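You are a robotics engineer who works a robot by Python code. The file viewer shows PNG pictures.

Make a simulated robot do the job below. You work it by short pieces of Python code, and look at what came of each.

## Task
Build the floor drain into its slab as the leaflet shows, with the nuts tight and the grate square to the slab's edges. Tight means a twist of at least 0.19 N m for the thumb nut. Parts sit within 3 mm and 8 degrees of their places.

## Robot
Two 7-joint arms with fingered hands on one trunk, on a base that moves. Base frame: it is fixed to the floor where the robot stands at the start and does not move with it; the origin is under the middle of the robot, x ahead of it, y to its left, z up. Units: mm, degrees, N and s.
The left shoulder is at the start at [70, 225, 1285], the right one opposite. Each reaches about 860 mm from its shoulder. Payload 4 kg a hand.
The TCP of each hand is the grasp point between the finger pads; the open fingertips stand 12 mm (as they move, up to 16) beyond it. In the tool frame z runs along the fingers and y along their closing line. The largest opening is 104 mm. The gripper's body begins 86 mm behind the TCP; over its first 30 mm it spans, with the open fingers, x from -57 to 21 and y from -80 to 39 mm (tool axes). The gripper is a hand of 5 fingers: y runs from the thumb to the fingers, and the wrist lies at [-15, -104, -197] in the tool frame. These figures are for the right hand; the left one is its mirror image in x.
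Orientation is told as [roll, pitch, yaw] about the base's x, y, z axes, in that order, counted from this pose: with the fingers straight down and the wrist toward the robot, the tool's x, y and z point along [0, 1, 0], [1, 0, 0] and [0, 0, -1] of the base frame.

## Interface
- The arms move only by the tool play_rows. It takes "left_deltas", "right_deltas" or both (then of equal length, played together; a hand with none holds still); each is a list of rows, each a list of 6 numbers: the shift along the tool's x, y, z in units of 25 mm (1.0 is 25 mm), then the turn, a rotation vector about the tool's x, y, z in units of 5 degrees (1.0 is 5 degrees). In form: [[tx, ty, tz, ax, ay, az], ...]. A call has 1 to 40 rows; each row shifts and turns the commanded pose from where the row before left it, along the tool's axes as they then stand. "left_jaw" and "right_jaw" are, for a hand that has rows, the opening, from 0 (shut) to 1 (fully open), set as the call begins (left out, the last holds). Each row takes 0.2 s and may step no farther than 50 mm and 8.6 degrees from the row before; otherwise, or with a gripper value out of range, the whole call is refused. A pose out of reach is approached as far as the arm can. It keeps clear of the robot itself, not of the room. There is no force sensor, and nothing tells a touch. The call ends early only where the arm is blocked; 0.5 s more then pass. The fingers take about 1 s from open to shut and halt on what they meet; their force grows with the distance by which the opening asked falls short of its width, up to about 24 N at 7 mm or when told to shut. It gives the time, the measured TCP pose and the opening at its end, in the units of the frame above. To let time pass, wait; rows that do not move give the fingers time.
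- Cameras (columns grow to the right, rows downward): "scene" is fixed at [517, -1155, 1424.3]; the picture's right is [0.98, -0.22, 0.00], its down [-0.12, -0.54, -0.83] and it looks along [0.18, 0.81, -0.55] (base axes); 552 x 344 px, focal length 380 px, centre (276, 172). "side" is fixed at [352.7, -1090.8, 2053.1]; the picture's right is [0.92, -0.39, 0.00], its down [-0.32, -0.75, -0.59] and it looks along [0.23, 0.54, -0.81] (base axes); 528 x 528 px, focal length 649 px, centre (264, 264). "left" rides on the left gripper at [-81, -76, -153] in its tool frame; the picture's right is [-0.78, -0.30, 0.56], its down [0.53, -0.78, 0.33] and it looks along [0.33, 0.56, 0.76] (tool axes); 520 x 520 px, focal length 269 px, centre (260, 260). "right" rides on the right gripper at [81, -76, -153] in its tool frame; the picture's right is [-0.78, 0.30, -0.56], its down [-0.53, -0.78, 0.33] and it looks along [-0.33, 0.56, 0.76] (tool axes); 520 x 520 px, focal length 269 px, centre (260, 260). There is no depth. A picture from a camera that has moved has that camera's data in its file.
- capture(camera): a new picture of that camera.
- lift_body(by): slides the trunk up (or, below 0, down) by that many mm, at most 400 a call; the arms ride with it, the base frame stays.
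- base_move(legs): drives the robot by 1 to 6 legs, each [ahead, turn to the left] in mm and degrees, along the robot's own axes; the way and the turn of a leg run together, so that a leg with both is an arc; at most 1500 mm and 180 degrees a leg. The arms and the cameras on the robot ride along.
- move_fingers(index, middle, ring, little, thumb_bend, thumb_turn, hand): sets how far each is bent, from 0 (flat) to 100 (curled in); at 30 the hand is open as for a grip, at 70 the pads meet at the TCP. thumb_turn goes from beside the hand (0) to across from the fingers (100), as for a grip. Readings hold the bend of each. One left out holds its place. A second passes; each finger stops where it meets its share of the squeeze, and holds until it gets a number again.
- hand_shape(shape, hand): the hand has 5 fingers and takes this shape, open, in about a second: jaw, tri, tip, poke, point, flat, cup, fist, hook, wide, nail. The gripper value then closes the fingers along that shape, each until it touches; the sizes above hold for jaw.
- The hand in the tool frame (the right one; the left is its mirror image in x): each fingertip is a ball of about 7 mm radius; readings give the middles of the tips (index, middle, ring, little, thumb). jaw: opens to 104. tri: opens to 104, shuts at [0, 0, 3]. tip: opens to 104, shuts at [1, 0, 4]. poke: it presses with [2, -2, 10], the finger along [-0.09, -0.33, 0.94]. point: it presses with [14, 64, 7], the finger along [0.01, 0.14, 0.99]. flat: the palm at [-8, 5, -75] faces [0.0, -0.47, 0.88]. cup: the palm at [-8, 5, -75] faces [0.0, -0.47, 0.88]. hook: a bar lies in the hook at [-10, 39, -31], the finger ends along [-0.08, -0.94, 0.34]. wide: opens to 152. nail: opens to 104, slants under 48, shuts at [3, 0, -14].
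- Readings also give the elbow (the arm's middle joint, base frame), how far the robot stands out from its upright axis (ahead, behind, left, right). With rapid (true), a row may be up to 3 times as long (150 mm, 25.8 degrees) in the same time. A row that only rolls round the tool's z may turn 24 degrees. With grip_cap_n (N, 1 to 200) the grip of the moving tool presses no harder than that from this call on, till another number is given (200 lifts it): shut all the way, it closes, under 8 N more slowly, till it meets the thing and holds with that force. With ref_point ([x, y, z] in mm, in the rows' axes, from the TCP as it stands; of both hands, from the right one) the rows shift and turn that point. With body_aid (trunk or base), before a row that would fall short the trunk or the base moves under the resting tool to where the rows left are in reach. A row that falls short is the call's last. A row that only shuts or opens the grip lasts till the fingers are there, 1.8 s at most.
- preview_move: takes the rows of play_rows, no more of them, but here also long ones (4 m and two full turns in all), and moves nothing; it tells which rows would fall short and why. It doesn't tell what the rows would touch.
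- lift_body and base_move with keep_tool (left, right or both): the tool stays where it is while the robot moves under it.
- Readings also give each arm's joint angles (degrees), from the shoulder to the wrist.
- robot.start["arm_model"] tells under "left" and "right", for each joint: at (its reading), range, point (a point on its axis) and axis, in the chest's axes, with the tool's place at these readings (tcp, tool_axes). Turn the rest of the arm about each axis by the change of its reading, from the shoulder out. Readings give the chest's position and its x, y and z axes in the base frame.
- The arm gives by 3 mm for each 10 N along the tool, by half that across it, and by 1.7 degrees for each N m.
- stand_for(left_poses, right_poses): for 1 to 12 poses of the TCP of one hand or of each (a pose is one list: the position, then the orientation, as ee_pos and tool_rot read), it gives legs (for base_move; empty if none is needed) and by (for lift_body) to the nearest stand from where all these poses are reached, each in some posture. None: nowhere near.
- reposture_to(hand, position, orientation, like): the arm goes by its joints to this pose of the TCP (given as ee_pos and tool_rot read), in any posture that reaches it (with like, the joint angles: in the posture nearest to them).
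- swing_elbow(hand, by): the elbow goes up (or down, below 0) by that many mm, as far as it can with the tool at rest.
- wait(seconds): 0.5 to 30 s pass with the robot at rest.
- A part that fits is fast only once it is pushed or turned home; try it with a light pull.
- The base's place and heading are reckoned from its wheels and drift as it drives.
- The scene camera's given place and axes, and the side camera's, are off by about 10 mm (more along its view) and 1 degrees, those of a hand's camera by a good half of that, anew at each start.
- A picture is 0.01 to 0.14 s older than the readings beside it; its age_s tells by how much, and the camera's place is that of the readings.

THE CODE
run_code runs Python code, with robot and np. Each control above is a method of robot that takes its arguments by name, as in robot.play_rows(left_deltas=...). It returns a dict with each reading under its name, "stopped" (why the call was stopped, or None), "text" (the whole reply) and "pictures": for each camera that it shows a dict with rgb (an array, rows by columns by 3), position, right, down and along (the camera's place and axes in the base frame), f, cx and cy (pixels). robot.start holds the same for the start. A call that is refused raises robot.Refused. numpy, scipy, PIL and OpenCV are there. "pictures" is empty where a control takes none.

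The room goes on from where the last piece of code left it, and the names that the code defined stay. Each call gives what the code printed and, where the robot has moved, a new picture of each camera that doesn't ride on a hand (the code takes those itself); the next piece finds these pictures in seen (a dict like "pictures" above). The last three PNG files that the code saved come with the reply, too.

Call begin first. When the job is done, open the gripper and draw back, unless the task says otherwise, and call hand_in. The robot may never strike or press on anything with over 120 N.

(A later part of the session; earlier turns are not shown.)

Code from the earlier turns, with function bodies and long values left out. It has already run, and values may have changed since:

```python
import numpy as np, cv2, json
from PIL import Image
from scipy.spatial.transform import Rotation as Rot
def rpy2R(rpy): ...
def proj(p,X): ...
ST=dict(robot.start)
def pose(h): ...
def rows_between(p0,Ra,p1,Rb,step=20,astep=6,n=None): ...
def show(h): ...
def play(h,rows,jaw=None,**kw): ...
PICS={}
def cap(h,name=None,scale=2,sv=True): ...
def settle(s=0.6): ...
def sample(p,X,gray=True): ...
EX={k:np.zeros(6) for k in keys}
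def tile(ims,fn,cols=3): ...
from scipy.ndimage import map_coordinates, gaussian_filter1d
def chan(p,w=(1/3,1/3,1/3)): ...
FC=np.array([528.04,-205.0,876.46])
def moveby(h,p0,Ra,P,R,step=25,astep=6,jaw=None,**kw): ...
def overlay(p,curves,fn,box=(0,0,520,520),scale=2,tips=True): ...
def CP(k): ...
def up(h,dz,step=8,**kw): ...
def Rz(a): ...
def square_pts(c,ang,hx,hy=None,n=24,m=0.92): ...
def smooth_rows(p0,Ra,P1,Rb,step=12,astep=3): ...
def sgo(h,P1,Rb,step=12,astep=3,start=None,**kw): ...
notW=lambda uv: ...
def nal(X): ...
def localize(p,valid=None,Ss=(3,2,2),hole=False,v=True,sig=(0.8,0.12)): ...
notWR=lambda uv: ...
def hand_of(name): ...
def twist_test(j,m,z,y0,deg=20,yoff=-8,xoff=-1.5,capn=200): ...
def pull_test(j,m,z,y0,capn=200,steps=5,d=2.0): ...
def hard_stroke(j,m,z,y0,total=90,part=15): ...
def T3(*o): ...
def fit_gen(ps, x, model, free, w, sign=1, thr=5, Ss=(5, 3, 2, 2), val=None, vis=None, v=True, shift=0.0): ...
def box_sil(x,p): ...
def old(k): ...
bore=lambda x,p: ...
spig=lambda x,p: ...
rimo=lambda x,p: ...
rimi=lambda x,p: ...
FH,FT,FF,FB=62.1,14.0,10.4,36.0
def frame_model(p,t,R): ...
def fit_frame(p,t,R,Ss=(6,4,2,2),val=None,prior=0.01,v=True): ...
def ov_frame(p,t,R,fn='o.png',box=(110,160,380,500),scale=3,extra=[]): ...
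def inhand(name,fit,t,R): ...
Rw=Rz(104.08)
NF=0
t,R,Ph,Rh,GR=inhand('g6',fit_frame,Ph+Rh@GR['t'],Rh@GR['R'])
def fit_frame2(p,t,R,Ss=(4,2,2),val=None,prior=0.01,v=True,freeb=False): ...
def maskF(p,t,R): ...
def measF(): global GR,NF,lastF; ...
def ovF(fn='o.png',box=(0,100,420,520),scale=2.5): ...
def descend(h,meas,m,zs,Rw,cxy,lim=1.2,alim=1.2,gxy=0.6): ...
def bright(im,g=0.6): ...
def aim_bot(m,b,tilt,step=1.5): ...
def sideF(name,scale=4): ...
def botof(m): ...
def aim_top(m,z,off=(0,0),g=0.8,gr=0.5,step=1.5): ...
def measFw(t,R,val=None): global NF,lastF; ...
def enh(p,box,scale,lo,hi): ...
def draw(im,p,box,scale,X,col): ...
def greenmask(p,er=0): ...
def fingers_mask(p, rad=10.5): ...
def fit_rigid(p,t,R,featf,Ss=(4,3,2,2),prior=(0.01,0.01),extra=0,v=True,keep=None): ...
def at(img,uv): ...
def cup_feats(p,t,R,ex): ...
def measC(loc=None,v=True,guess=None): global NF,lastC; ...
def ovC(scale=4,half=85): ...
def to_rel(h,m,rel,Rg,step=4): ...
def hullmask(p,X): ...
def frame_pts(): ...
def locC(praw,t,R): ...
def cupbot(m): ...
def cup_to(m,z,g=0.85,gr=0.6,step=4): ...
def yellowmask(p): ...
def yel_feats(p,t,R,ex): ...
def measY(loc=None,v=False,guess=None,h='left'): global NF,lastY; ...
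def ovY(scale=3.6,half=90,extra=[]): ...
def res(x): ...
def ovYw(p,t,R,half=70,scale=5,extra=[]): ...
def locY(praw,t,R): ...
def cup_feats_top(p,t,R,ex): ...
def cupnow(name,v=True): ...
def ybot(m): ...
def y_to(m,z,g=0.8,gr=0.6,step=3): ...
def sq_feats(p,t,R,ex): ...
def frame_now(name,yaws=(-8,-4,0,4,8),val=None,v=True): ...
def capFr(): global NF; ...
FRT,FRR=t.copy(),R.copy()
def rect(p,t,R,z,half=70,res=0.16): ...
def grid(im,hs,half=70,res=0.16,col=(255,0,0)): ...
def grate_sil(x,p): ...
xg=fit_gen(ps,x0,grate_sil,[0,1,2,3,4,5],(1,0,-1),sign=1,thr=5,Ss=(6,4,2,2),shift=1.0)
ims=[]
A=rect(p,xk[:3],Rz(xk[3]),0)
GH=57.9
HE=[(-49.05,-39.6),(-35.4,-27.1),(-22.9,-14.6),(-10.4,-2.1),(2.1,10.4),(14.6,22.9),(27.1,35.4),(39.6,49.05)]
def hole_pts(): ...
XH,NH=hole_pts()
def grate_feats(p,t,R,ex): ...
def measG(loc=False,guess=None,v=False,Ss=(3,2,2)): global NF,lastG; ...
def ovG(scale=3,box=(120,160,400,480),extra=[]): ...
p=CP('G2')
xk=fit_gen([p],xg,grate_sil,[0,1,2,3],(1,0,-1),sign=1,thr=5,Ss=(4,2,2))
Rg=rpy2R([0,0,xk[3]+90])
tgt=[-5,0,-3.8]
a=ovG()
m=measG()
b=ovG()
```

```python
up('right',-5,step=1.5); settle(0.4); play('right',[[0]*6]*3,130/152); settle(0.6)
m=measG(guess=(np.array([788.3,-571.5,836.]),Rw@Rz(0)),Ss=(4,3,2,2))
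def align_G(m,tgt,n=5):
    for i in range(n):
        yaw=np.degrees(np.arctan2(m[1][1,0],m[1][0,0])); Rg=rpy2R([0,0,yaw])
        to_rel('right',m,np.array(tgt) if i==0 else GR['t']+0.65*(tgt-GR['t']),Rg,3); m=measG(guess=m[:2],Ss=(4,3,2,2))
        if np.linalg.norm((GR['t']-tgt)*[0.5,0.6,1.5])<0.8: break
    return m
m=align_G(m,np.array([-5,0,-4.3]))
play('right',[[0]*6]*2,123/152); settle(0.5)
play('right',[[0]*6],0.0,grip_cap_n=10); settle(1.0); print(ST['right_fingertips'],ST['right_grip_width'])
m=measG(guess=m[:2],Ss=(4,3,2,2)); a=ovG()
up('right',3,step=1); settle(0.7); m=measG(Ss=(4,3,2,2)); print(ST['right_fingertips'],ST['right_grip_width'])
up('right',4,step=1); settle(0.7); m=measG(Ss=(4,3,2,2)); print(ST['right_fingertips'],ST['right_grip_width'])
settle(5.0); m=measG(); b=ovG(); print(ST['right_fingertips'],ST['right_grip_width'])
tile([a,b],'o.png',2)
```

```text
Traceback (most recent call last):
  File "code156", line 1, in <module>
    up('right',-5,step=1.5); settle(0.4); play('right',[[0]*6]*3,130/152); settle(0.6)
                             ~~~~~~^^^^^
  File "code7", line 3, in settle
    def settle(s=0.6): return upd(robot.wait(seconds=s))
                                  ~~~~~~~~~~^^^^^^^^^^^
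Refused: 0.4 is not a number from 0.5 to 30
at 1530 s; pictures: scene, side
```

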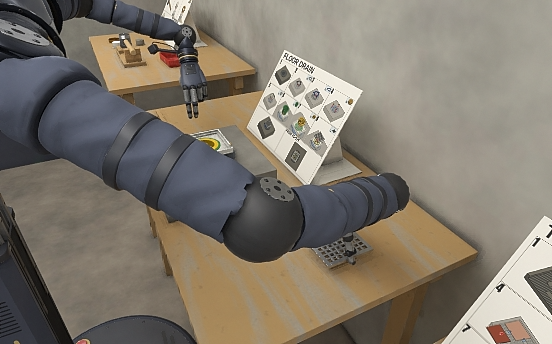

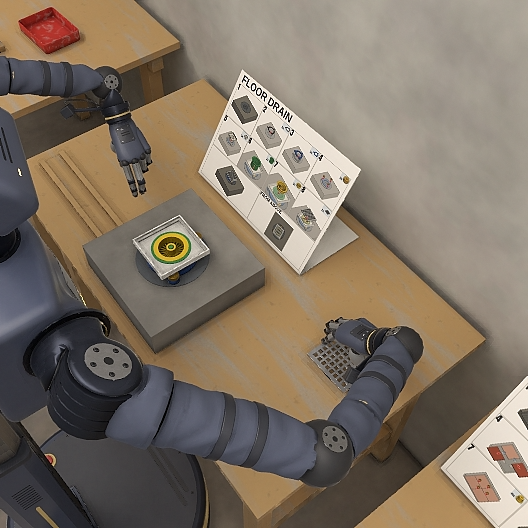

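```python
play('right',[[0]*6]*3,130/152); settle(0.6)
m=measG(guess=(np.array([788.3,-571.5,836.]),Rw@Rz(0)),Ss=(4,3,2,2))
def align_G(m,tgt,n=5):
    for i in range(n):
        yaw=np.degrees(np.arctan2(m[1][1,0],m[1][0,0])); Rg=rpy2R([0,0,yaw])
        to_rel('right',m,np.array(tgt) if i==0 else GR['t']+0.65*(tgt-GR['t']),Rg,3); m=measG(guess=m[:2],Ss=(4,3,2,2))
        if np.linalg.norm((GR['t']-tgt)*[0.5,0.6,1.5])<0.8: break
    return m
if np.linalg.norm(np.degrees(Rot.from_matrix(m[1]@Rw.T).as_rotvec())[:2])<0.7:
    m=align_G(m,np.array([-5,0,-4.3]))
    play('right',[[0]*6]*2,123/152); settle(0.5)
    play('right',[[0]*6],0.0,grip_cap_n=10); settle(1.0); print(ST['right_fingertips'],ST['right_grip_width'])
    m=measG(guess=m[:2],Ss=(4,3,2,2)); a=ovG()
    up('right',3,step=1); settle(0.7); m=measG(Ss=(4,3,2,2)); print(ST['right_fingertips'],ST['right_grip_width'])
    up('right',4,step=1); settle(0.7); m=measG(Ss=(4,3,2,2)); print(ST['right_fingertips'],ST['right_grip_width'])
    settle(5.0); m=measG(); print(ST['right_fingertips'],ST['right_grip_width'])
b=ovG(); tile([a,b],'o.png',2)
```

```text
G107 top [ 788.1 -573.2  835.2] rot [ 0. -0. -0.] in tool [-5.2  1.4 -1.2] [ 0.1 -0.2  0.1] hand z 834.0 [59, 1, 79]
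G108 top [ 787.5 -572.5  835.6] rot [ 0.1 -0.  -0.1] in tool [-4.  -0.4 -4.3] [-0.3 -0.  -0.3] hand z 831.4 [60, 4, 79]
[[5.7, 64.0, -0.2], [-11.1, 62.8, 0.6], [-26.6, 63.2, -2.4], [-43.2, 57.0, -19.1], [-1.1, -62.6, 0.4]] 112.0
G109 top [ 787.7 -572.7  836.6] rot [-0.  -0.  -0.4] in tool [-3.8 -0.2 -3.8] [-0.2 -0.1 -0.6] hand z 832.9 [59, 5, 75]
G110 top [ 789.3 -573.1  836.4] rot [ 0.6 -0.5 -0. ] in tool [-4.  -0.4 -3. ] [-0.9 -0.4 -0.2] hand z 833.4 [59, 4, 77]
[[6.0, 63.2, 0.3], [-11.1, 62.8, 0.6], [-26.6, 63.2, -2.4], [-43.2, 57.0, -19.1], [-1.0, -64.1, -0.6]] 111.9
G111 top [ 788.6 -571.6  841.2] rot [ 0.7 -0.6 -0.3] in tool [-3.8 -0.1 -2.9] [-1.  -0.5 -0.4] hand z 838.3 [59, 4, 74]
[[5.9, 63.7, -0.5], [-11.2, 62.7, 1.2], [-26.6, 63.2, -2.4], [-43.2, 57.0, -19.1], [-0.3, -63.4, 0.0]] 112.5
G112 top [ 788.7 -571.9  840.9] rot [ 0.5 -0.3 -0.4] in tool [-3.9 -0.4 -2.7] [-0.6 -0.4 -0.6] hand z 838.2 [59, 4, 77]
[[5.9, 63.7, -0.5], [-11.0, 63.1, 2.2], [-26.9, 63.1, -0.8], [-43.2, 57.0, -19.1], [-0.3, -63.4, 0.0]] 111.7
at 1546 s; pictures: scene, side, o.png
```

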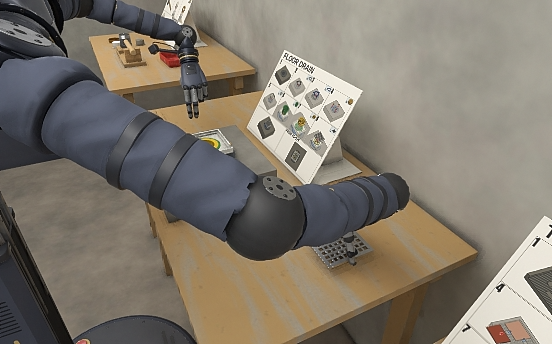

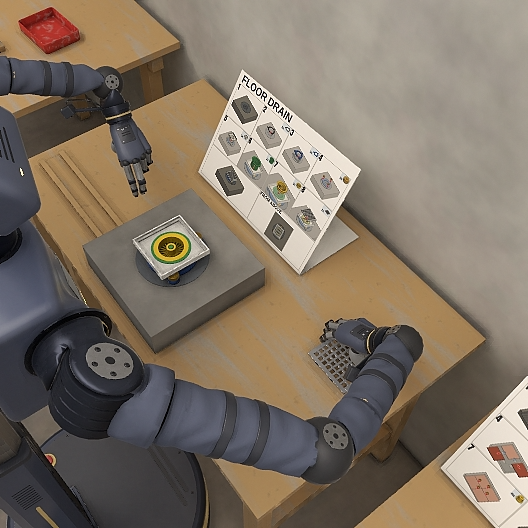

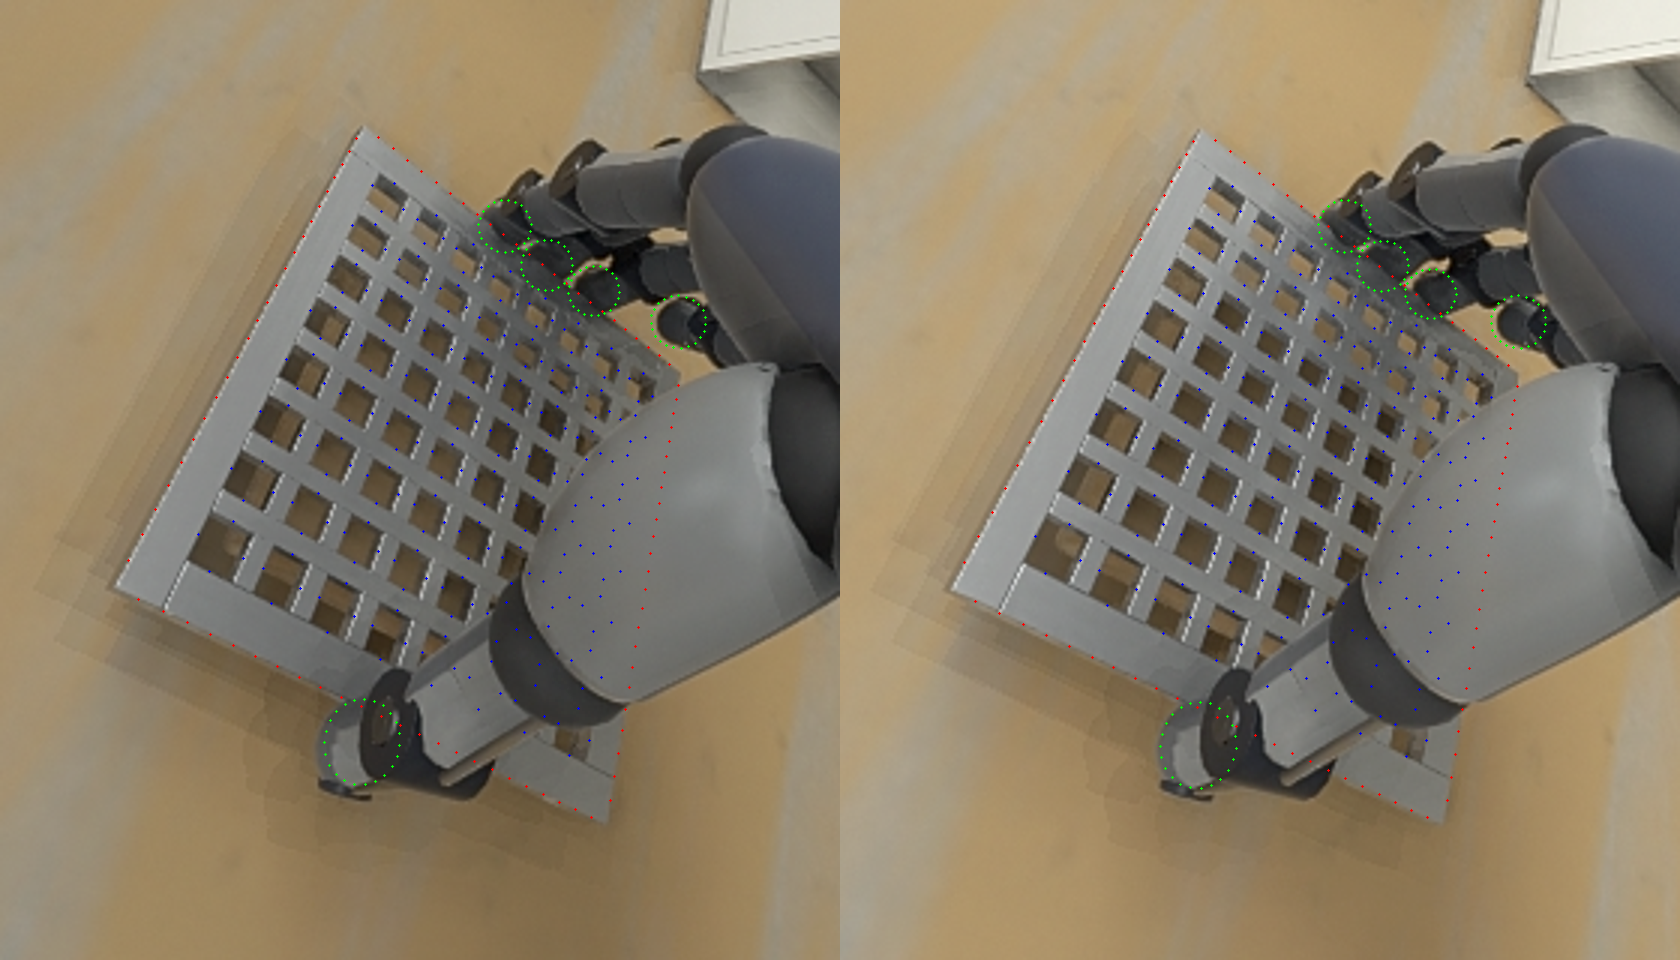

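```python
for i in range(4):
    p0,Ra=pose('right'); d=np.array([[6,0,6],[0,8,5],[-6,-4,6],[0,-8,5]][i],float)
    rows=smooth_rows(p0,Ra,p0+d,Ra,5,3)+smooth_rows(p0+d,Ra,p0,Ra,5,3)
    play('right',rows*3); settle(1.0); m=measG(); print(ST['right_fingertips'][:3],ST['right_fingertips'][4],ST['right_grip_width'],ST['time_s'])
    if GR['t'][2]>-1.0: break
Image.fromarray(ovG()).save('o.png')
```

```text
G113 top [ 788.6 -573.6  840.4] rot [ 0.3 -0.1 -0.6] in tool [-3.7 -0.6 -2.4] [-0.4 -0.3 -0.6] hand z 838.0 [59, 5, 73]
[[6.6, 62.4, -0.3], [-11.0, 63.1, 2.2], [-27.1, 61.4, -1.4]] [-0.3, -63.4, 0.0] 110.6 1550.9
G114 top [ 789.  -573.5  840.5] rot [ 0.3  1.  -0.7] in tool [-3.7 -0.6 -2.2] [ 0.6 -0.4 -0.7] hand z 838.3 [59, 3, 79]
[[6.6, 62.4, -0.3], [-11.1, 63.2, 1.7], [-27.1, 61.4, -1.4]] [0.9, -64.5, -0.2] 111.3 1555.9
G115 top [ 789.  -573.5  839.7] rot [ 0.1  1.2 -0.4] in tool [-3.6 -0.9 -2. ] [ 0.8 -0.4 -0.4] hand z 837.6 [59, 3, 73]
[[7.0, 63.2, 0.7], [-11.1, 63.2, 1.7], [-27.4, 62.2, -0.3]] [0.9, -64.5, -0.2] 110.9 1560.8
G116 top [ 788.4 -572.5  842.4] rot [ 0.5  0.1 -0.2] in tool [-4.1 -0.9 -2.1] [-0.2 -0.3 -0.2] hand z 840.3 [59, 3, 72]
[[6.7, 62.4, -0.6], [-11.1, 63.2, 1.7], [-26.8, 62.2, -1.2]] [-0.4, -63.5, 0.0] 111.2 1565.7
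at 1566 s; pictures: scene, side, o.png
```

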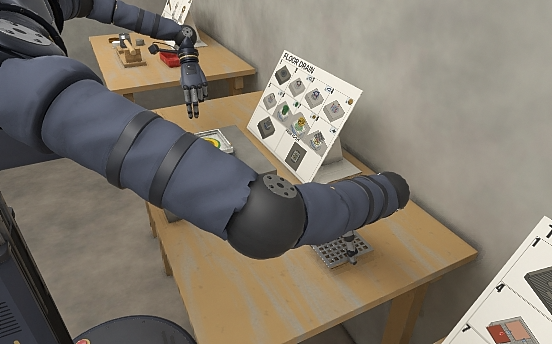

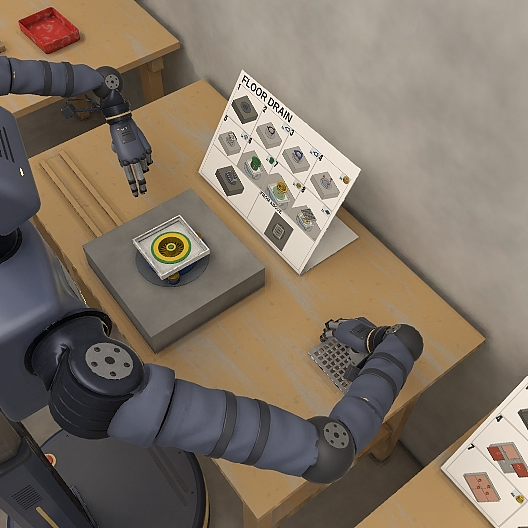

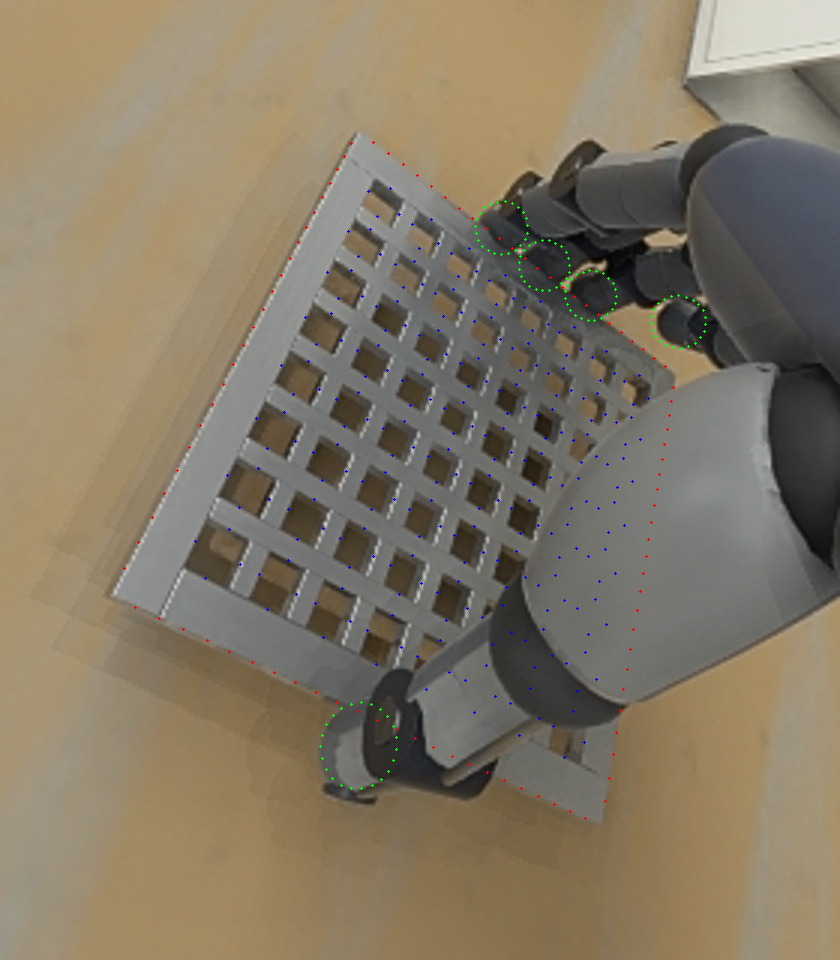

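```python
up('right',-6,step=1.5); settle(0.5); play('right',[[0]*6]*3,130/152); settle(0.6)
m=measG(guess=(np.array([m[0][0],m[0][1],836.]),Rw@Rz(-0.3)),Ss=(4,3,2,2))
if np.linalg.norm(np.degrees(Rot.from_matrix(m[1]@Rw.T).as_rotvec())[:2])<0.7:
    m=align_G(m,np.array([-4.5,0,-5.2]))
    # way to the frame
    Rg=rpy2R([0,0,103.5]); p0,Ra=pose('right')
    W=[p0+[0,0,12],np.array([650,-450,895.]),np.array([575,-345,940.]),np.array([FRT[0]-4,FRT[1]-1,940.])]
    rows=[];pp=p0;RR=Ra
    for w in W: rows+=rows_between(pp,RR,w,Rg,25,6); pp=w;RR=Rg
    Rt=Rg@Rot.from_rotvec([0,np.radians(-7.5),0]).as_matrix(); print((Rt@[58,0,0]))
    rows+=rows_between(pp,RR,pp-[0,0,15],Rt,25,6)
    print(robot.preview_move(right_deltas=rows)['text'])
    play('right',[[0]*6]*2,123/152); settle(0.5)
    play('right',[[0]*6],0.0,grip_cap_n=10); settle(0.8); print(ST['right_fingertips'],ST['right_grip_width'])
    m=measG(guess=m[:2],Ss=(4,3,2,2))
    up('right',8,step=1.5); settle(0.6); m=measG(Ss=(4,3,2,2)); print(ST['right_fingertips'],ST['right_grip_width'])
Image.fromarray(ovG()).save('o.png')
```

```text
G117 top [ 788.1 -571.7  836.2] rot [ 0.1 -0.  -0.5] in tool [-3.6 -0.9 -3.7] [-0.2 -0.  -0.6] hand z 832.6 [59, 6, 81]
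G118 top [ 789.  -572.5  835.7] rot [ 0.1 -0.2 -0.4] in tool [-4.8  1.  -5.5] [-0.3 -0.1 -0.1] hand z 830.2 [60, 5, 77]
[-55.9 -13.4  -7.6]
every row is in reach
right fingertips at the last pose, as now bent (base frame): [[504.0, -135.0, 928.0], [520.0, -131.0, 930.0], [535.0, -127.0, 936.0], [550.0, -131.0, 956.0], [543.0, -275.0, 930.0]]
[[5.8, 64.7, -0.5], [-10.8, 64.3, 0.6], [-26.6, 64.7, -1.8], [-42.8, 56.9, -18.9], [-0.4, -63.1, 0.4]] 113.3
G119 top [ 788.1 -572.6  836.5] rot [ 0.2  0.  -0.7] in tool [-4.6  0.4 -4.7] [-0.3 -0.2 -0.4] hand z 831.8 [59, 3, 76]
G120 top [ 788.5 -573.   841.4] rot [ 0.5 -0.3 -0.8] in tool [-4.7  0.4 -4.3] [-0.7 -0.2 -0.5] hand z 837.0 [59, 3, 73]
[[5.8, 64.7, -0.5], [-10.8, 64.3, 0.6], [-26.6, 64.7, -1.8], [-42.8, 56.9, -18.9], [0.0, -61.5, -0.9]] 114.8
at 1576 s; pictures: scene, side, o.png
```

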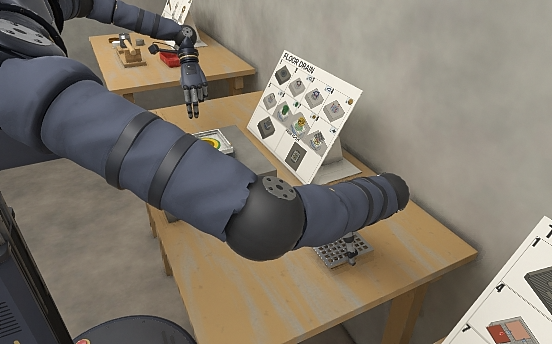

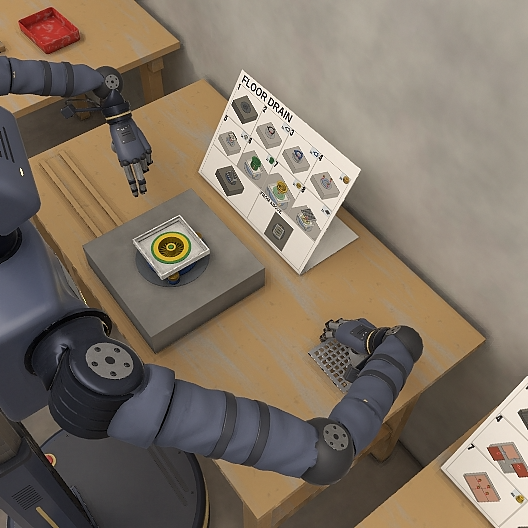

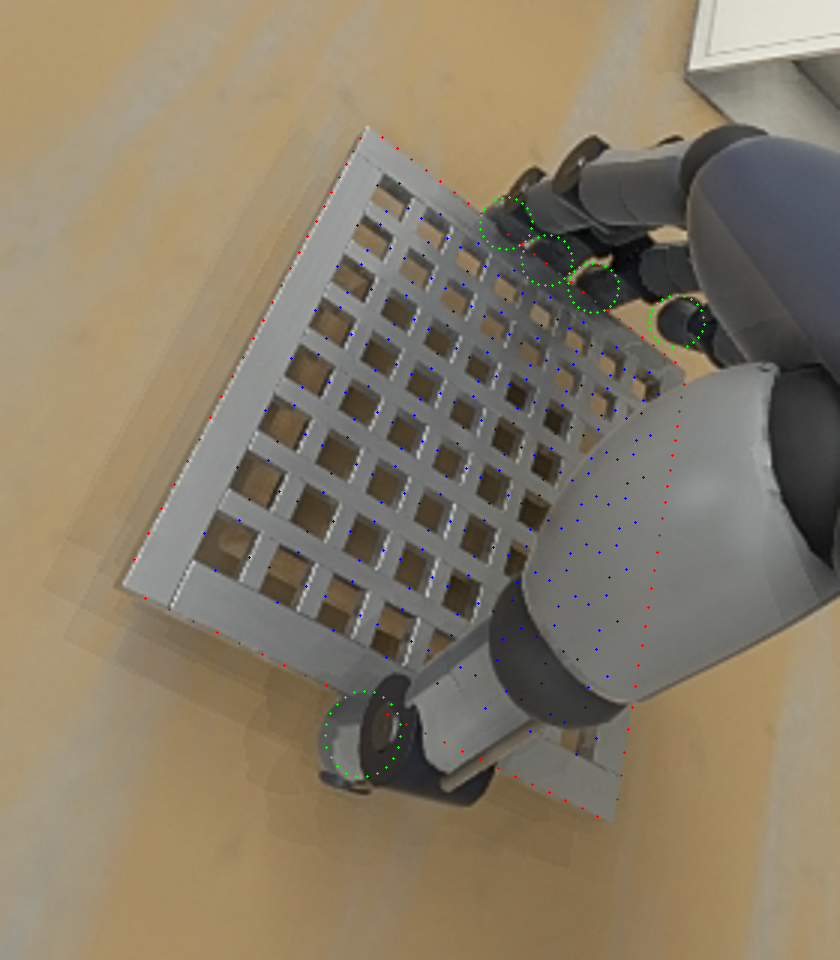

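```python
G0=dict(GR); p0,Ra=pose('right'); ok=True
for w,st in ((p0+[0,0,12],5),(np.array([650,-450,895.]),18),(np.array([575,-345,940.]),16),(np.array([FRT[0]-4,FRT[1]-1,940.]),14)):
    r=sgo('right',w,Rg,step=st)
    m=measG()
    if r['stopped'] or abs(GR['t'][2]-G0['t'][2])>1.3: ok=False; print('halt',r['stopped']); break
if ok:
    settle(0.5); m=measG(loc=True)
show('right'); print(ST['right_fingertips'])
Image.fromarray(ovG(box=(90,150,400,490),extra=[(FRT+square_pts([0,0,0],0,FH,n=24)[0]@FRR.T,(0,255,255))])).save('o.png')
```

```text
G121 top [ 788.5 -570.6  857.4] rot [ 0.  -0.8 -1.1] in tool [-4.9  0.  -4.5] [-0.8  0.  -0.3] hand z 852.9 [60, 3, 67]
G122 top [ 652.6 -450.7  899.4] rot [ 0.5 -1.3 -0.8] in tool [-4.5 -0.3 -4.7] [-1.  -0.1 -0.4] hand z 894.7 [48, 12, 54]
G123 top [ 579.6 -344.1  943.1] rot [ 0.7 -2.3 -1.1] in tool [-4.6 -0.7 -3.1] [-2.1 -0.2 -0.3] hand z 940.0 [31, 8, 79]
G124 top [ 532.6 -204.2  941.2] rot [ 0.7 -2.4 -1.2] in tool [-4.7 -0.5 -2.7] [-2.3 -0.1 -0.3] hand z 938.5 [0, 12, 82]
halt None
right pos [526.1, -202.8, 939.4] rot [-0.2, 0.0, 103.3] w 110.5 q [68.4, 5.6, -91.6, 94.1, 68.5, -51.0, -0.9] t 1588.1
[[6.1, 63.3, 0.0], [-11.4, 62.8, 2.1], [-26.7, 63.1, -1.1], [-42.8, 56.9, -18.9], [0.3, -62.3, 0.6]]
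at 1588 s; pictures: scene, side, o.png
```

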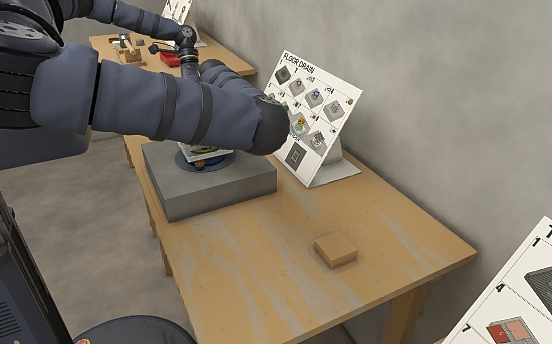

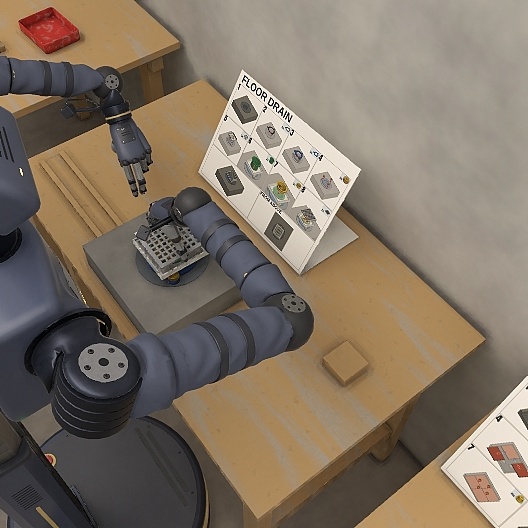

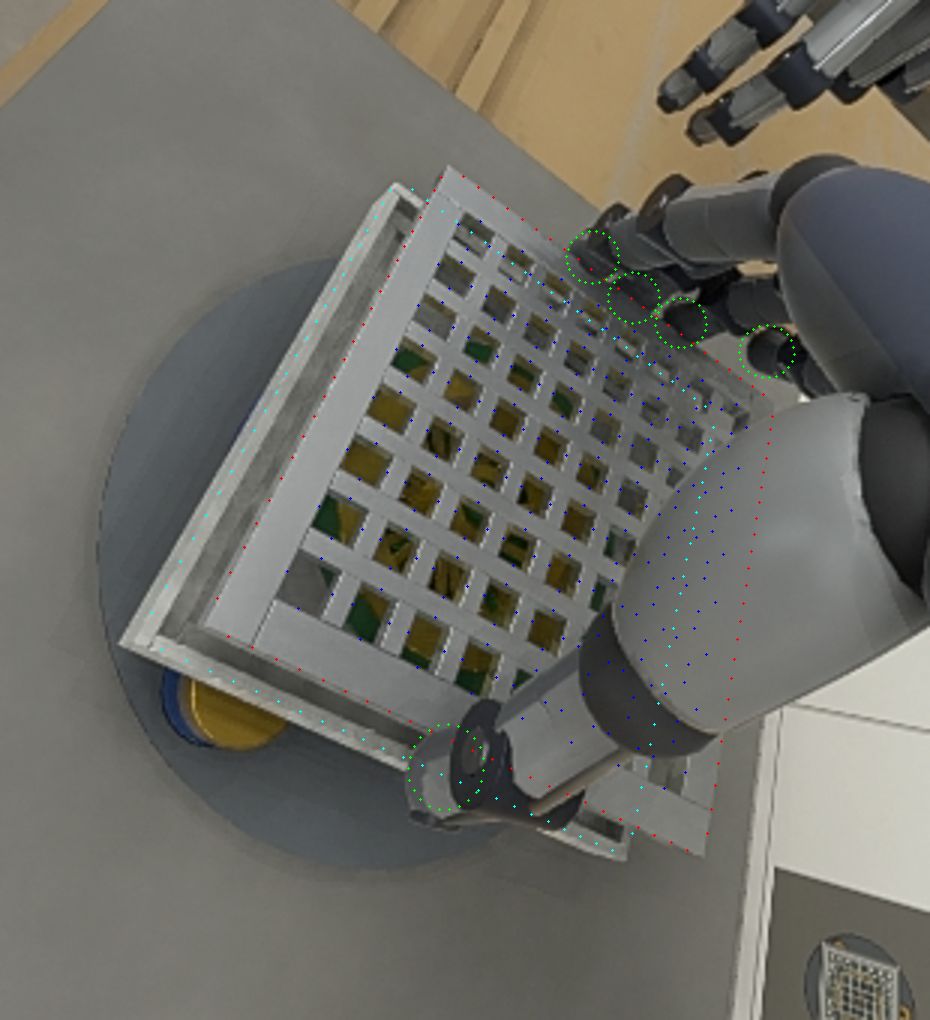

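```python
def grate_feats(p,t,R,ex):
    if '_k' not in p: p['_k']=chan(p)
    val=notWR if p['cam']=='right' else notW; cam=R.T@(p['position']-t)
    X,N=square_pts([0,0,0],0,GH,n=30); d=((X-cam)*N).sum(1); X=X.copy(); X[d<0,2]-=0.5
    F=[(X,N,p['_k'],-1,3,lambda i,uv,n: val(uv))]
    dh=((XH-cam)*NH).sum(1)>0
    F.append((XH[dh],NH[dh],p['_k'],-1,5,lambda i,uv,n: val(uv)))
    return F
def relG(name,t,R,v=True):
    p=CP(name); b=hullmask(p,t+np.array([[sx*60.5,sy*60.5,z] for sx in(-1,1) for sy in(-1,1) for z in(1,-6)])@R.T)
    p['_val']=lambda uv: notWR(uv)&~b(uv); K=[]
    tf,Rf=fit_rigid(p,FRT,FRR,sq_feats,Ss=(3,2,2),prior=(0.5,1.0),v=False,keep=K)
    if v: print('   frame',np.round(tf-FRT,1),np.round(np.degrees(Rot.from_matrix(Rf@FRR.T).as_rotvec()),2),[len(k) for k in K])
    C=(t+np.array([[sx*58,sy*58,-6] for sx,sy in((1,1),(-1,1),(-1,-1),(1,-1))])@R.T-FRT)@FRR
    if v: print('   bottom corners',np.round(C,1).tolist())
    return C
name,t,R=lastG; p=CP(name)
a_=hullmask(p,frame_pts()); b_=hullmask(p,t+np.array([[sx*62,sy*62,z] for sx in(-1,1) for sy in(-1,1) for z in(2,-8)])@R.T)
Ph0,Rh0=hand_of(name)
EX[name]=localize(PICS[name],valid=lambda uv: notWR(uv)&~a_(uv)&~b_(uv)); Ph,Rh=hand_of(name); p=CP(name); K=[]
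t,R=fit_rigid(p,Ph+Rh@GR['t'],Rh@GR['R'],grate_feats,Ss=(3,2,2),keep=K); GR.update(t=Rh.T@(t-Ph),R=Rh.T@R); lastG=(name,t,R); m=(t,R,Ph,Rh)
print(np.round(t,1),np.round(np.degrees(Rot.from_matrix(FRR.T@R).as_rotvec()),2),GR['t'],np.round(np.degrees(Rot.from_matrix(rpy2R([0,0,0])@GR['R']).as_rotvec()),1)); relG(name,t,R); print(FRR[:,:2].T,FRT)
for k in ['G120','G119']:
    Pk,Rk=hand_of(k); tk,RRk=fit_rigid(CP(k),Pk+Rk@G0['t'],Rk@G0['R'],grate_feats,Ss=(3,2,2)); print(k,np.round(Rk.T@(tk-Pk),1),np.round(np.degrees(Rot.from_matrix(rpy2R([0,0,0])@Rk.T@RRk).as_rotvec()),1))
im=ovG(box=(110,180,370,460),scale=3.6)
for uv in np.vstack(K): cv2.circle(im,tuple(int(round(c)) for c in ((uv-[110,180])*3.6-0.5)),2,(255,255,0),1)
Image.fromarray(im).save('o.png')
```

```text
loc [0.56, -0.56, 0.35, 0.05, -0.03, -0.05] 0.07 [33, 36, 0]
 res 0.1 [60, 83] []
[ 532.5 -203.3  941.5] [-2.5  0.1 -0.2] [-4.7 -0.6 -2.8] [-2.2 -0.  -0.3]
   frame [-0.  -0.1 -0. ] [ 0.  -0.2 -0.1] [46, 14]
   bottom corners [[58.3, 56.4, 15.4], [-57.7, 56.9, 15.6], [-58.2, -59.0, 20.7], [57.8, -59.5, 20.4]]
[[-0.2  1.   0. ]
 [-1.  -0.2  0. ]] [ 531.4 -203.6  917.5]
 res 0.07 [55, 72] []
G120 [-4.9  0.6 -4.1] [-0.8 -0.3 -0.6]
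 res 0.06 [58, 78] []
G119 [-4.7  0.4 -4.6] [-0.3 -0.2 -0.5]
at 1588 s; pictures: o.png
```

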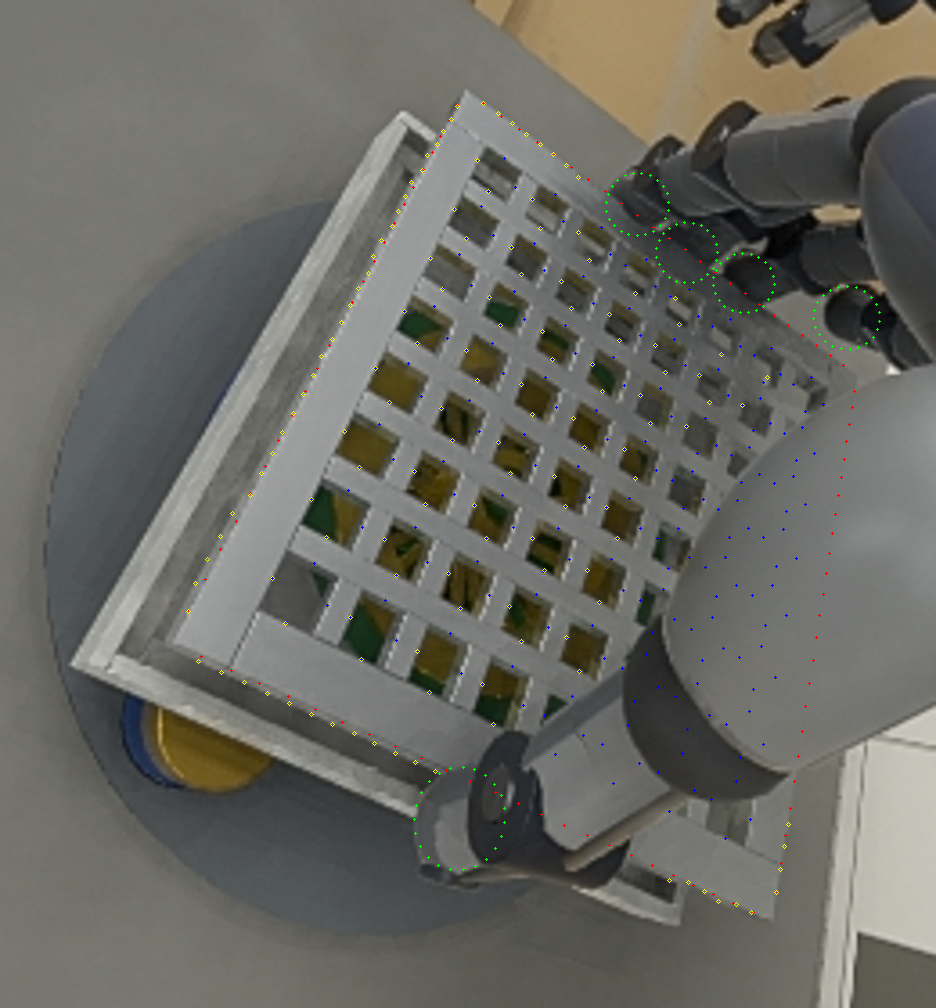

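```python
def low_edge(m):
    t,R=m[:2]; e=(t+R@[0,58,-6]-FRT)@FRR; a=np.degrees(Rot.from_matrix(FRR.T@R).as_rotvec()); return e,a
def g_to(m,z,g=0.7,tilt=-7.0,v0=57.6,step=3,gr=None):
    t,R,Ph,Rh=m; e,a=low_edge(m); gr=g if gr is None else gr
    en=np.array([e[0]+g*(0-e[0]),e[1]+g*(v0-e[1]),z]); an=a+gr*(np.array([tilt,0,0])-a)
    Rn=FRR@Rot.from_rotvec(np.radians(an)).as_matrix(); D=Rn@R.T; E0=t+R@[0,58,-6]
    moveby('right',Ph,Rh,FRT+FRR@en+D@(Ph-E0),D@Rh,step=step,astep=1.2); settle(0.5)
def rep(m):
    e,a=low_edge(m); print('   low edge',np.round(e,2),np.round(a,2),ST['time_s']); return e,a
g_to(m,3.0,g=0.95); m=measG(loc=True); e,a=rep(m)
for i in range(4):
    good=abs(e[0])<0.55 and abs(e[1]-57.6)<0.8 and abs(a[2])<0.45
    if good or GR['t'][2]>-0.8: break
    g_to(m,2.0,g=0.55); m=measG(loc=True); e,a=rep(m)
C=relG(*lastG); print(ST['right_fingertips'])
Image.fromarray(ovG(box=(110,180,370,460),scale=3.6,extra=[(FRT+square_pts([0,0,0],0,59.2,n=24)[0]@FRR.T,(0,255,255))])).save('o.png')
```

```text
G125 top [ 529.9 -203.   933.5] rot [ 1.7 -5.9 -0.7] in tool [-4.5 -0.6 -2.6] [-2.2 -0.2 -0.3] hand z 930.6 [60, 84]
   low edge [ 0.8 58.4  3.6] [-6.3 -0.1  0.1] 1589.8
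G126 top [ 530.9 -203.5  931.6] rot [ 2.1 -6.5 -0.7] in tool [-4.5 -0.6 -2.5] [-2.3 -0.2 -0.4] hand z 928.7 [60, 84]
   low edge [ 0.2 57.3  1. ] [-7.  -0.3  0.1] 1590.8
   frame [ 0.1  0.2 -0.3] [-0.2 -1.  -0.1] [45, 24]
   bottom corners [[58.2, 57.4, 1.3], [-57.8, 57.2, 0.7], [-57.7, -57.9, 14.9], [58.3, -57.7, 15.4]]
[[5.5, 62.9, 0.8], [-11.4, 62.8, 2.1], [-26.7, 63.1, -1.1], [-42.8, 56.9, -18.9], [0.1, -64.5, 0.3]]
at 1591 s; pictures: scene, side, o.png
```

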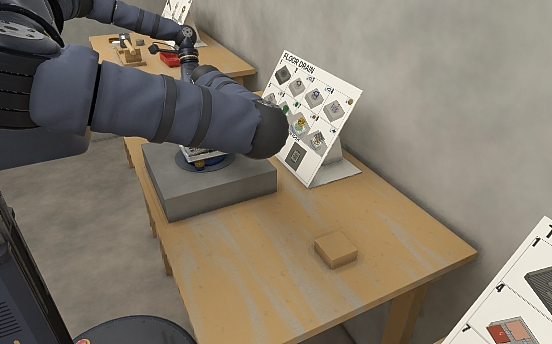

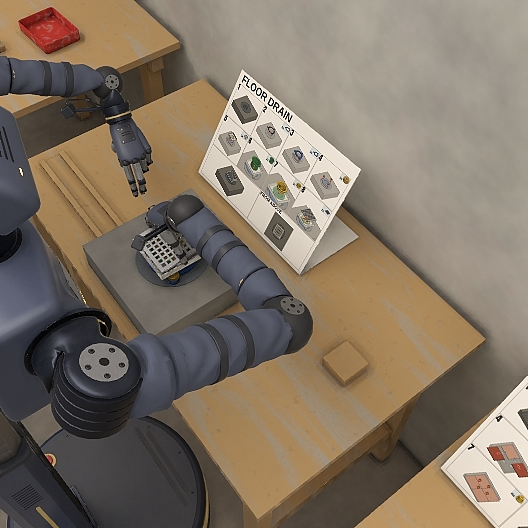

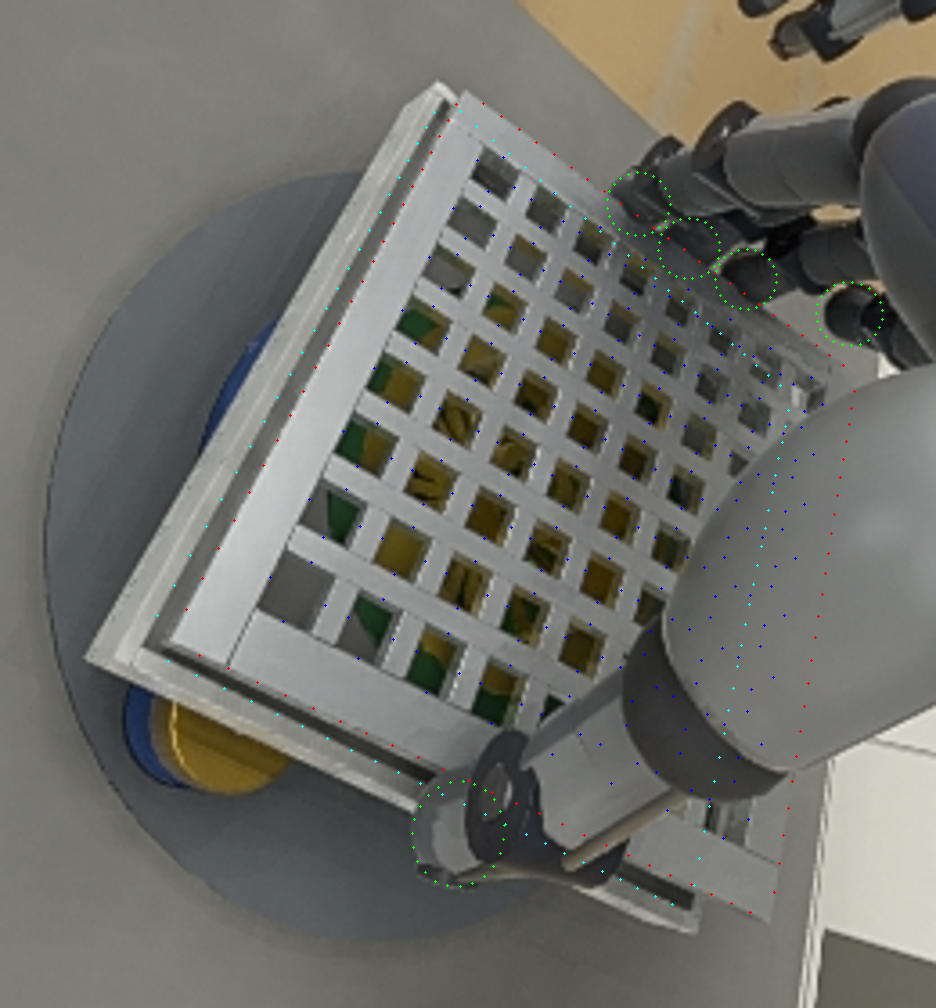

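```python
g_to(m,-2.0,g=0.5,v0=57.9,gr=0.0,step=1.2); m=measG(loc=True); e,a=rep(m)
if e[2]>-1.5 and abs(a[0]+7)<1:
    up('right',-1.2,step=0.8); settle(0.5); m=measG(loc=True); e,a=rep(m)
C=relG(*lastG); print(ST['right_fingertips'])
A=ovG(box=(110,180,370,460),scale=3.2,extra=[(FRT+square_pts([0,0,0],0,59.2,n=24)[0]@FRR.T,(0,255,255))])
cap('left','l9',sv=False); p=CP('l9'); u,v=proj(p,FRT).astype(int)
B=bright(overlay(p,[],None,box=(u-70,v-70,u+70,v+70),scale=6.4,tips=False),0.8)
Image.fromarray(np.hstack([A,B[:A.shape[0]]])).save('o.png')
```

```text
G127 top [ 530.4 -203.4  929.3] rot [ 2.2 -6.6 -0.8] in tool [-4.5 -0.6 -2.5] [-2.3 -0.2 -0.4] hand z 926.5 [60, 84]
   low edge [ 0.5 57.7 -1.2] [-7.  -0.3  0.1] 1592.1
G128 top [ 530.8 -202.9  928.2] rot [ 2.1 -6.6 -0.8] in tool [-4.5 -0.6 -2.5] [-2.3 -0.2 -0.4] hand z 925.4 [60, 84]
   low edge [ 0.8 57.3 -2.5] [-7.1 -0.3  0.1] 1593.1
   frame [ 0.1  0.1 -0.2] [-0.3 -0.6 -0.1] [45, 30]
   bottom corners [[58.8, 57.3, -2.2], [-57.2, 57.2, -2.7], [-57.1, -57.9, 11.6], [58.9, -57.8, 12.2]]
[[5.5, 62.9, 0.8], [-11.4, 62.8, 2.1], [-26.7, 63.1, -1.1], [-42.8, 56.9, -18.9], [0.1, -64.5, 0.3]]
at 1593 s; pictures: scene, side, o.png
```

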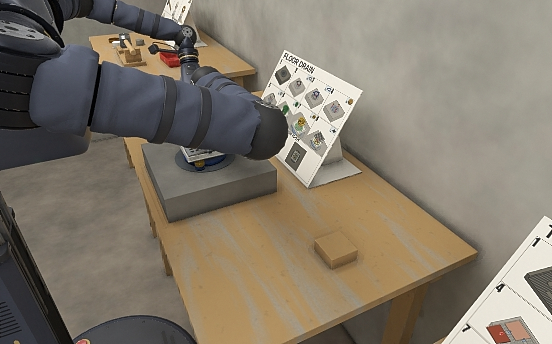

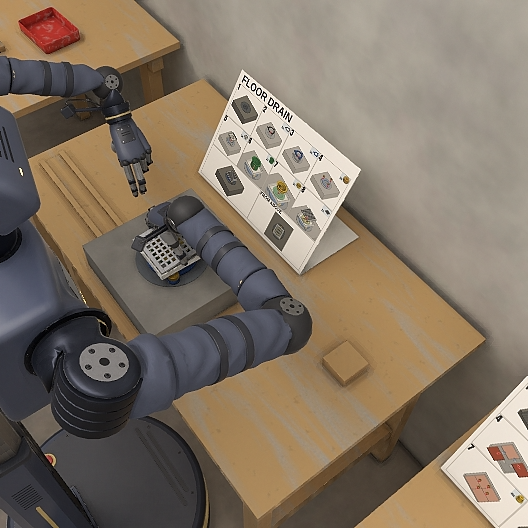

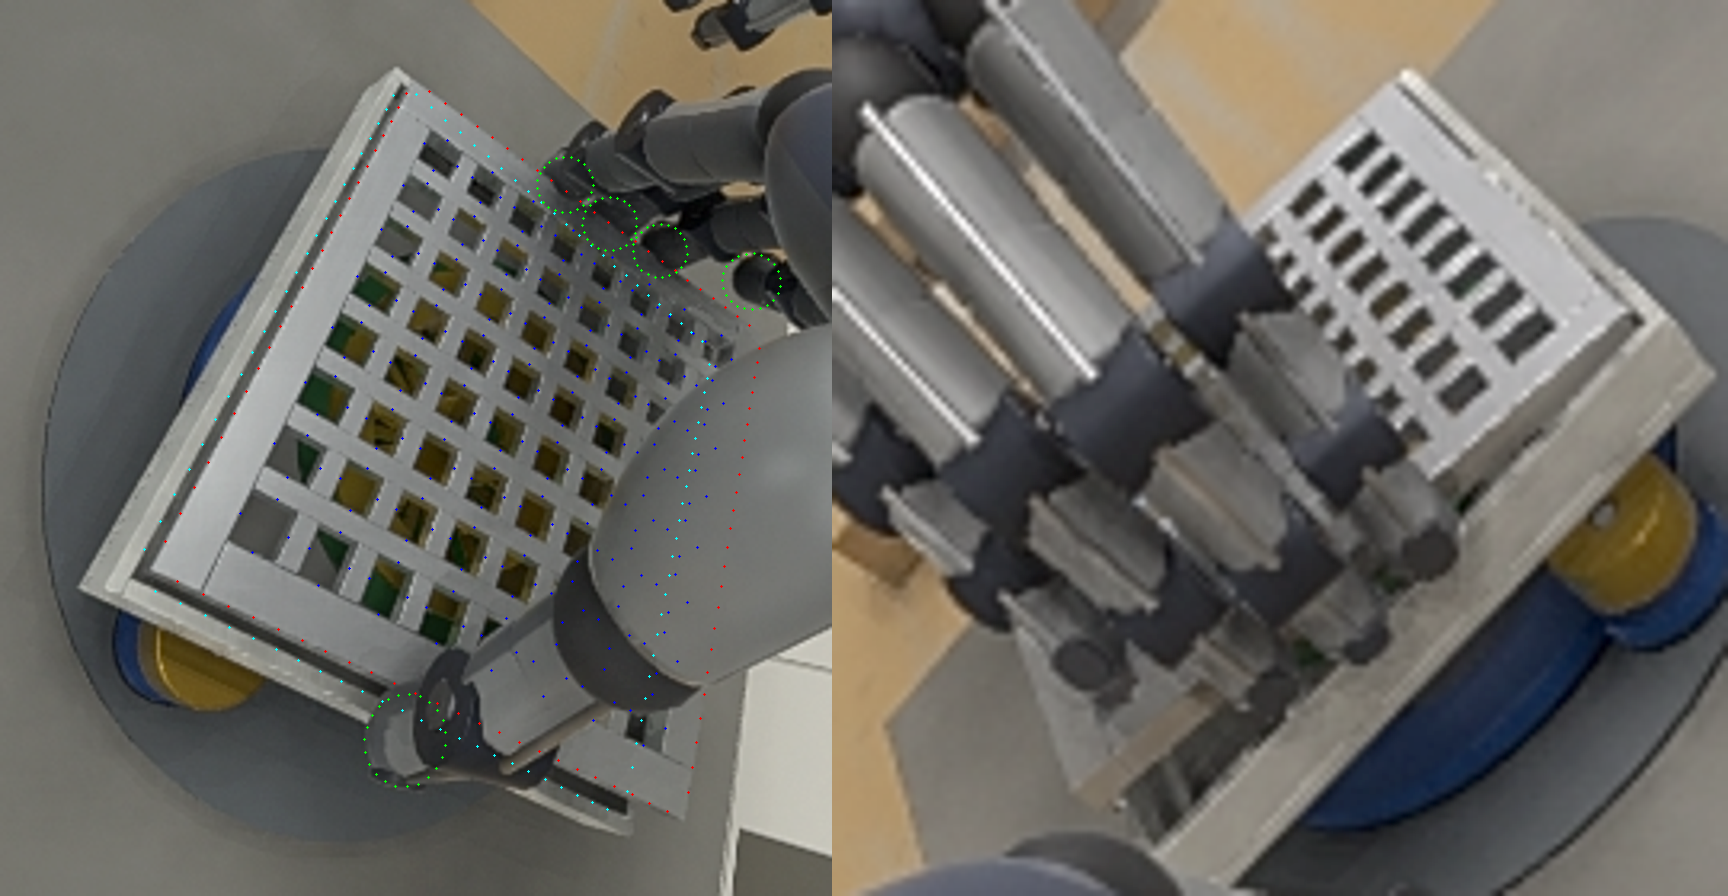

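```python
g_to(m,-3.0,g=0.7,v0=57.8,gr=0.0,step=1.0); m=measG(loc=True); e,a=rep(m)
play('right',[[0]*6]*3,134/152); settle(0.6)
p0,Ra=pose('right'); moveby('right',p0,Ra,p0+[0,0,12],Ra,step=4); 
Rq=rpy2R([0,0,104.3]); sgo('right',np.array([FC[0],FC[1],958])-Rq@np.array([-4,-1.3,0]),Rq,step=8); settle(0.6)
m=measG(loc=True,guess=(FRT.copy(),FRR.copy()),Ss=(4,3,2,2)); C=relG(*lastG)
print(np.round((m[0]-FRT)@FRR,1))
A=ovG(box=(110,180,370,460),scale=3.2)
cap('left','l10',sv=False); p=CP('l10'); u,v=proj(p,FRT).astype(int)
B=bright(overlay(p,[],None,box=(u-70,v-70,u+70,v+70),scale=6.4,tips=False),0.8)
Image.fromarray(np.hstack([A,B[:A.shape[0]]])).save('o.png')
```

```text
G129 top [ 531.  -202.7  928.5] rot [ 1.8 -6.9 -0.8] in tool [-4.9 -0.5 -2.9] [-2.5  0.2 -0.4] hand z 925.3 [60, 85]
   low edge [ 0.9 57.  -2.2] [-7.2  0.1  0.1] 1593.9
G130 top [ 531.3 -202.9  919. ] rot [ 3.4  1.4 -0.6] in tool [-2.5 -1.2 38.6] [ 0.5 -3.8 -0.6] hand z 957.6 [78, 107]
   frame [0.1 0.  0. ] [-0.   0.  -0.1] [47, 0]
   bottom corners [[58.7, 58.2, -0.7], [-57.1, 57.8, -7.5], [-56.7, -58.2, -8.4], [59.1, -57.8, -1.6]]
[ 0.6 -0.1  1.4]
at 1599 s; pictures: scene, side, o.png
```

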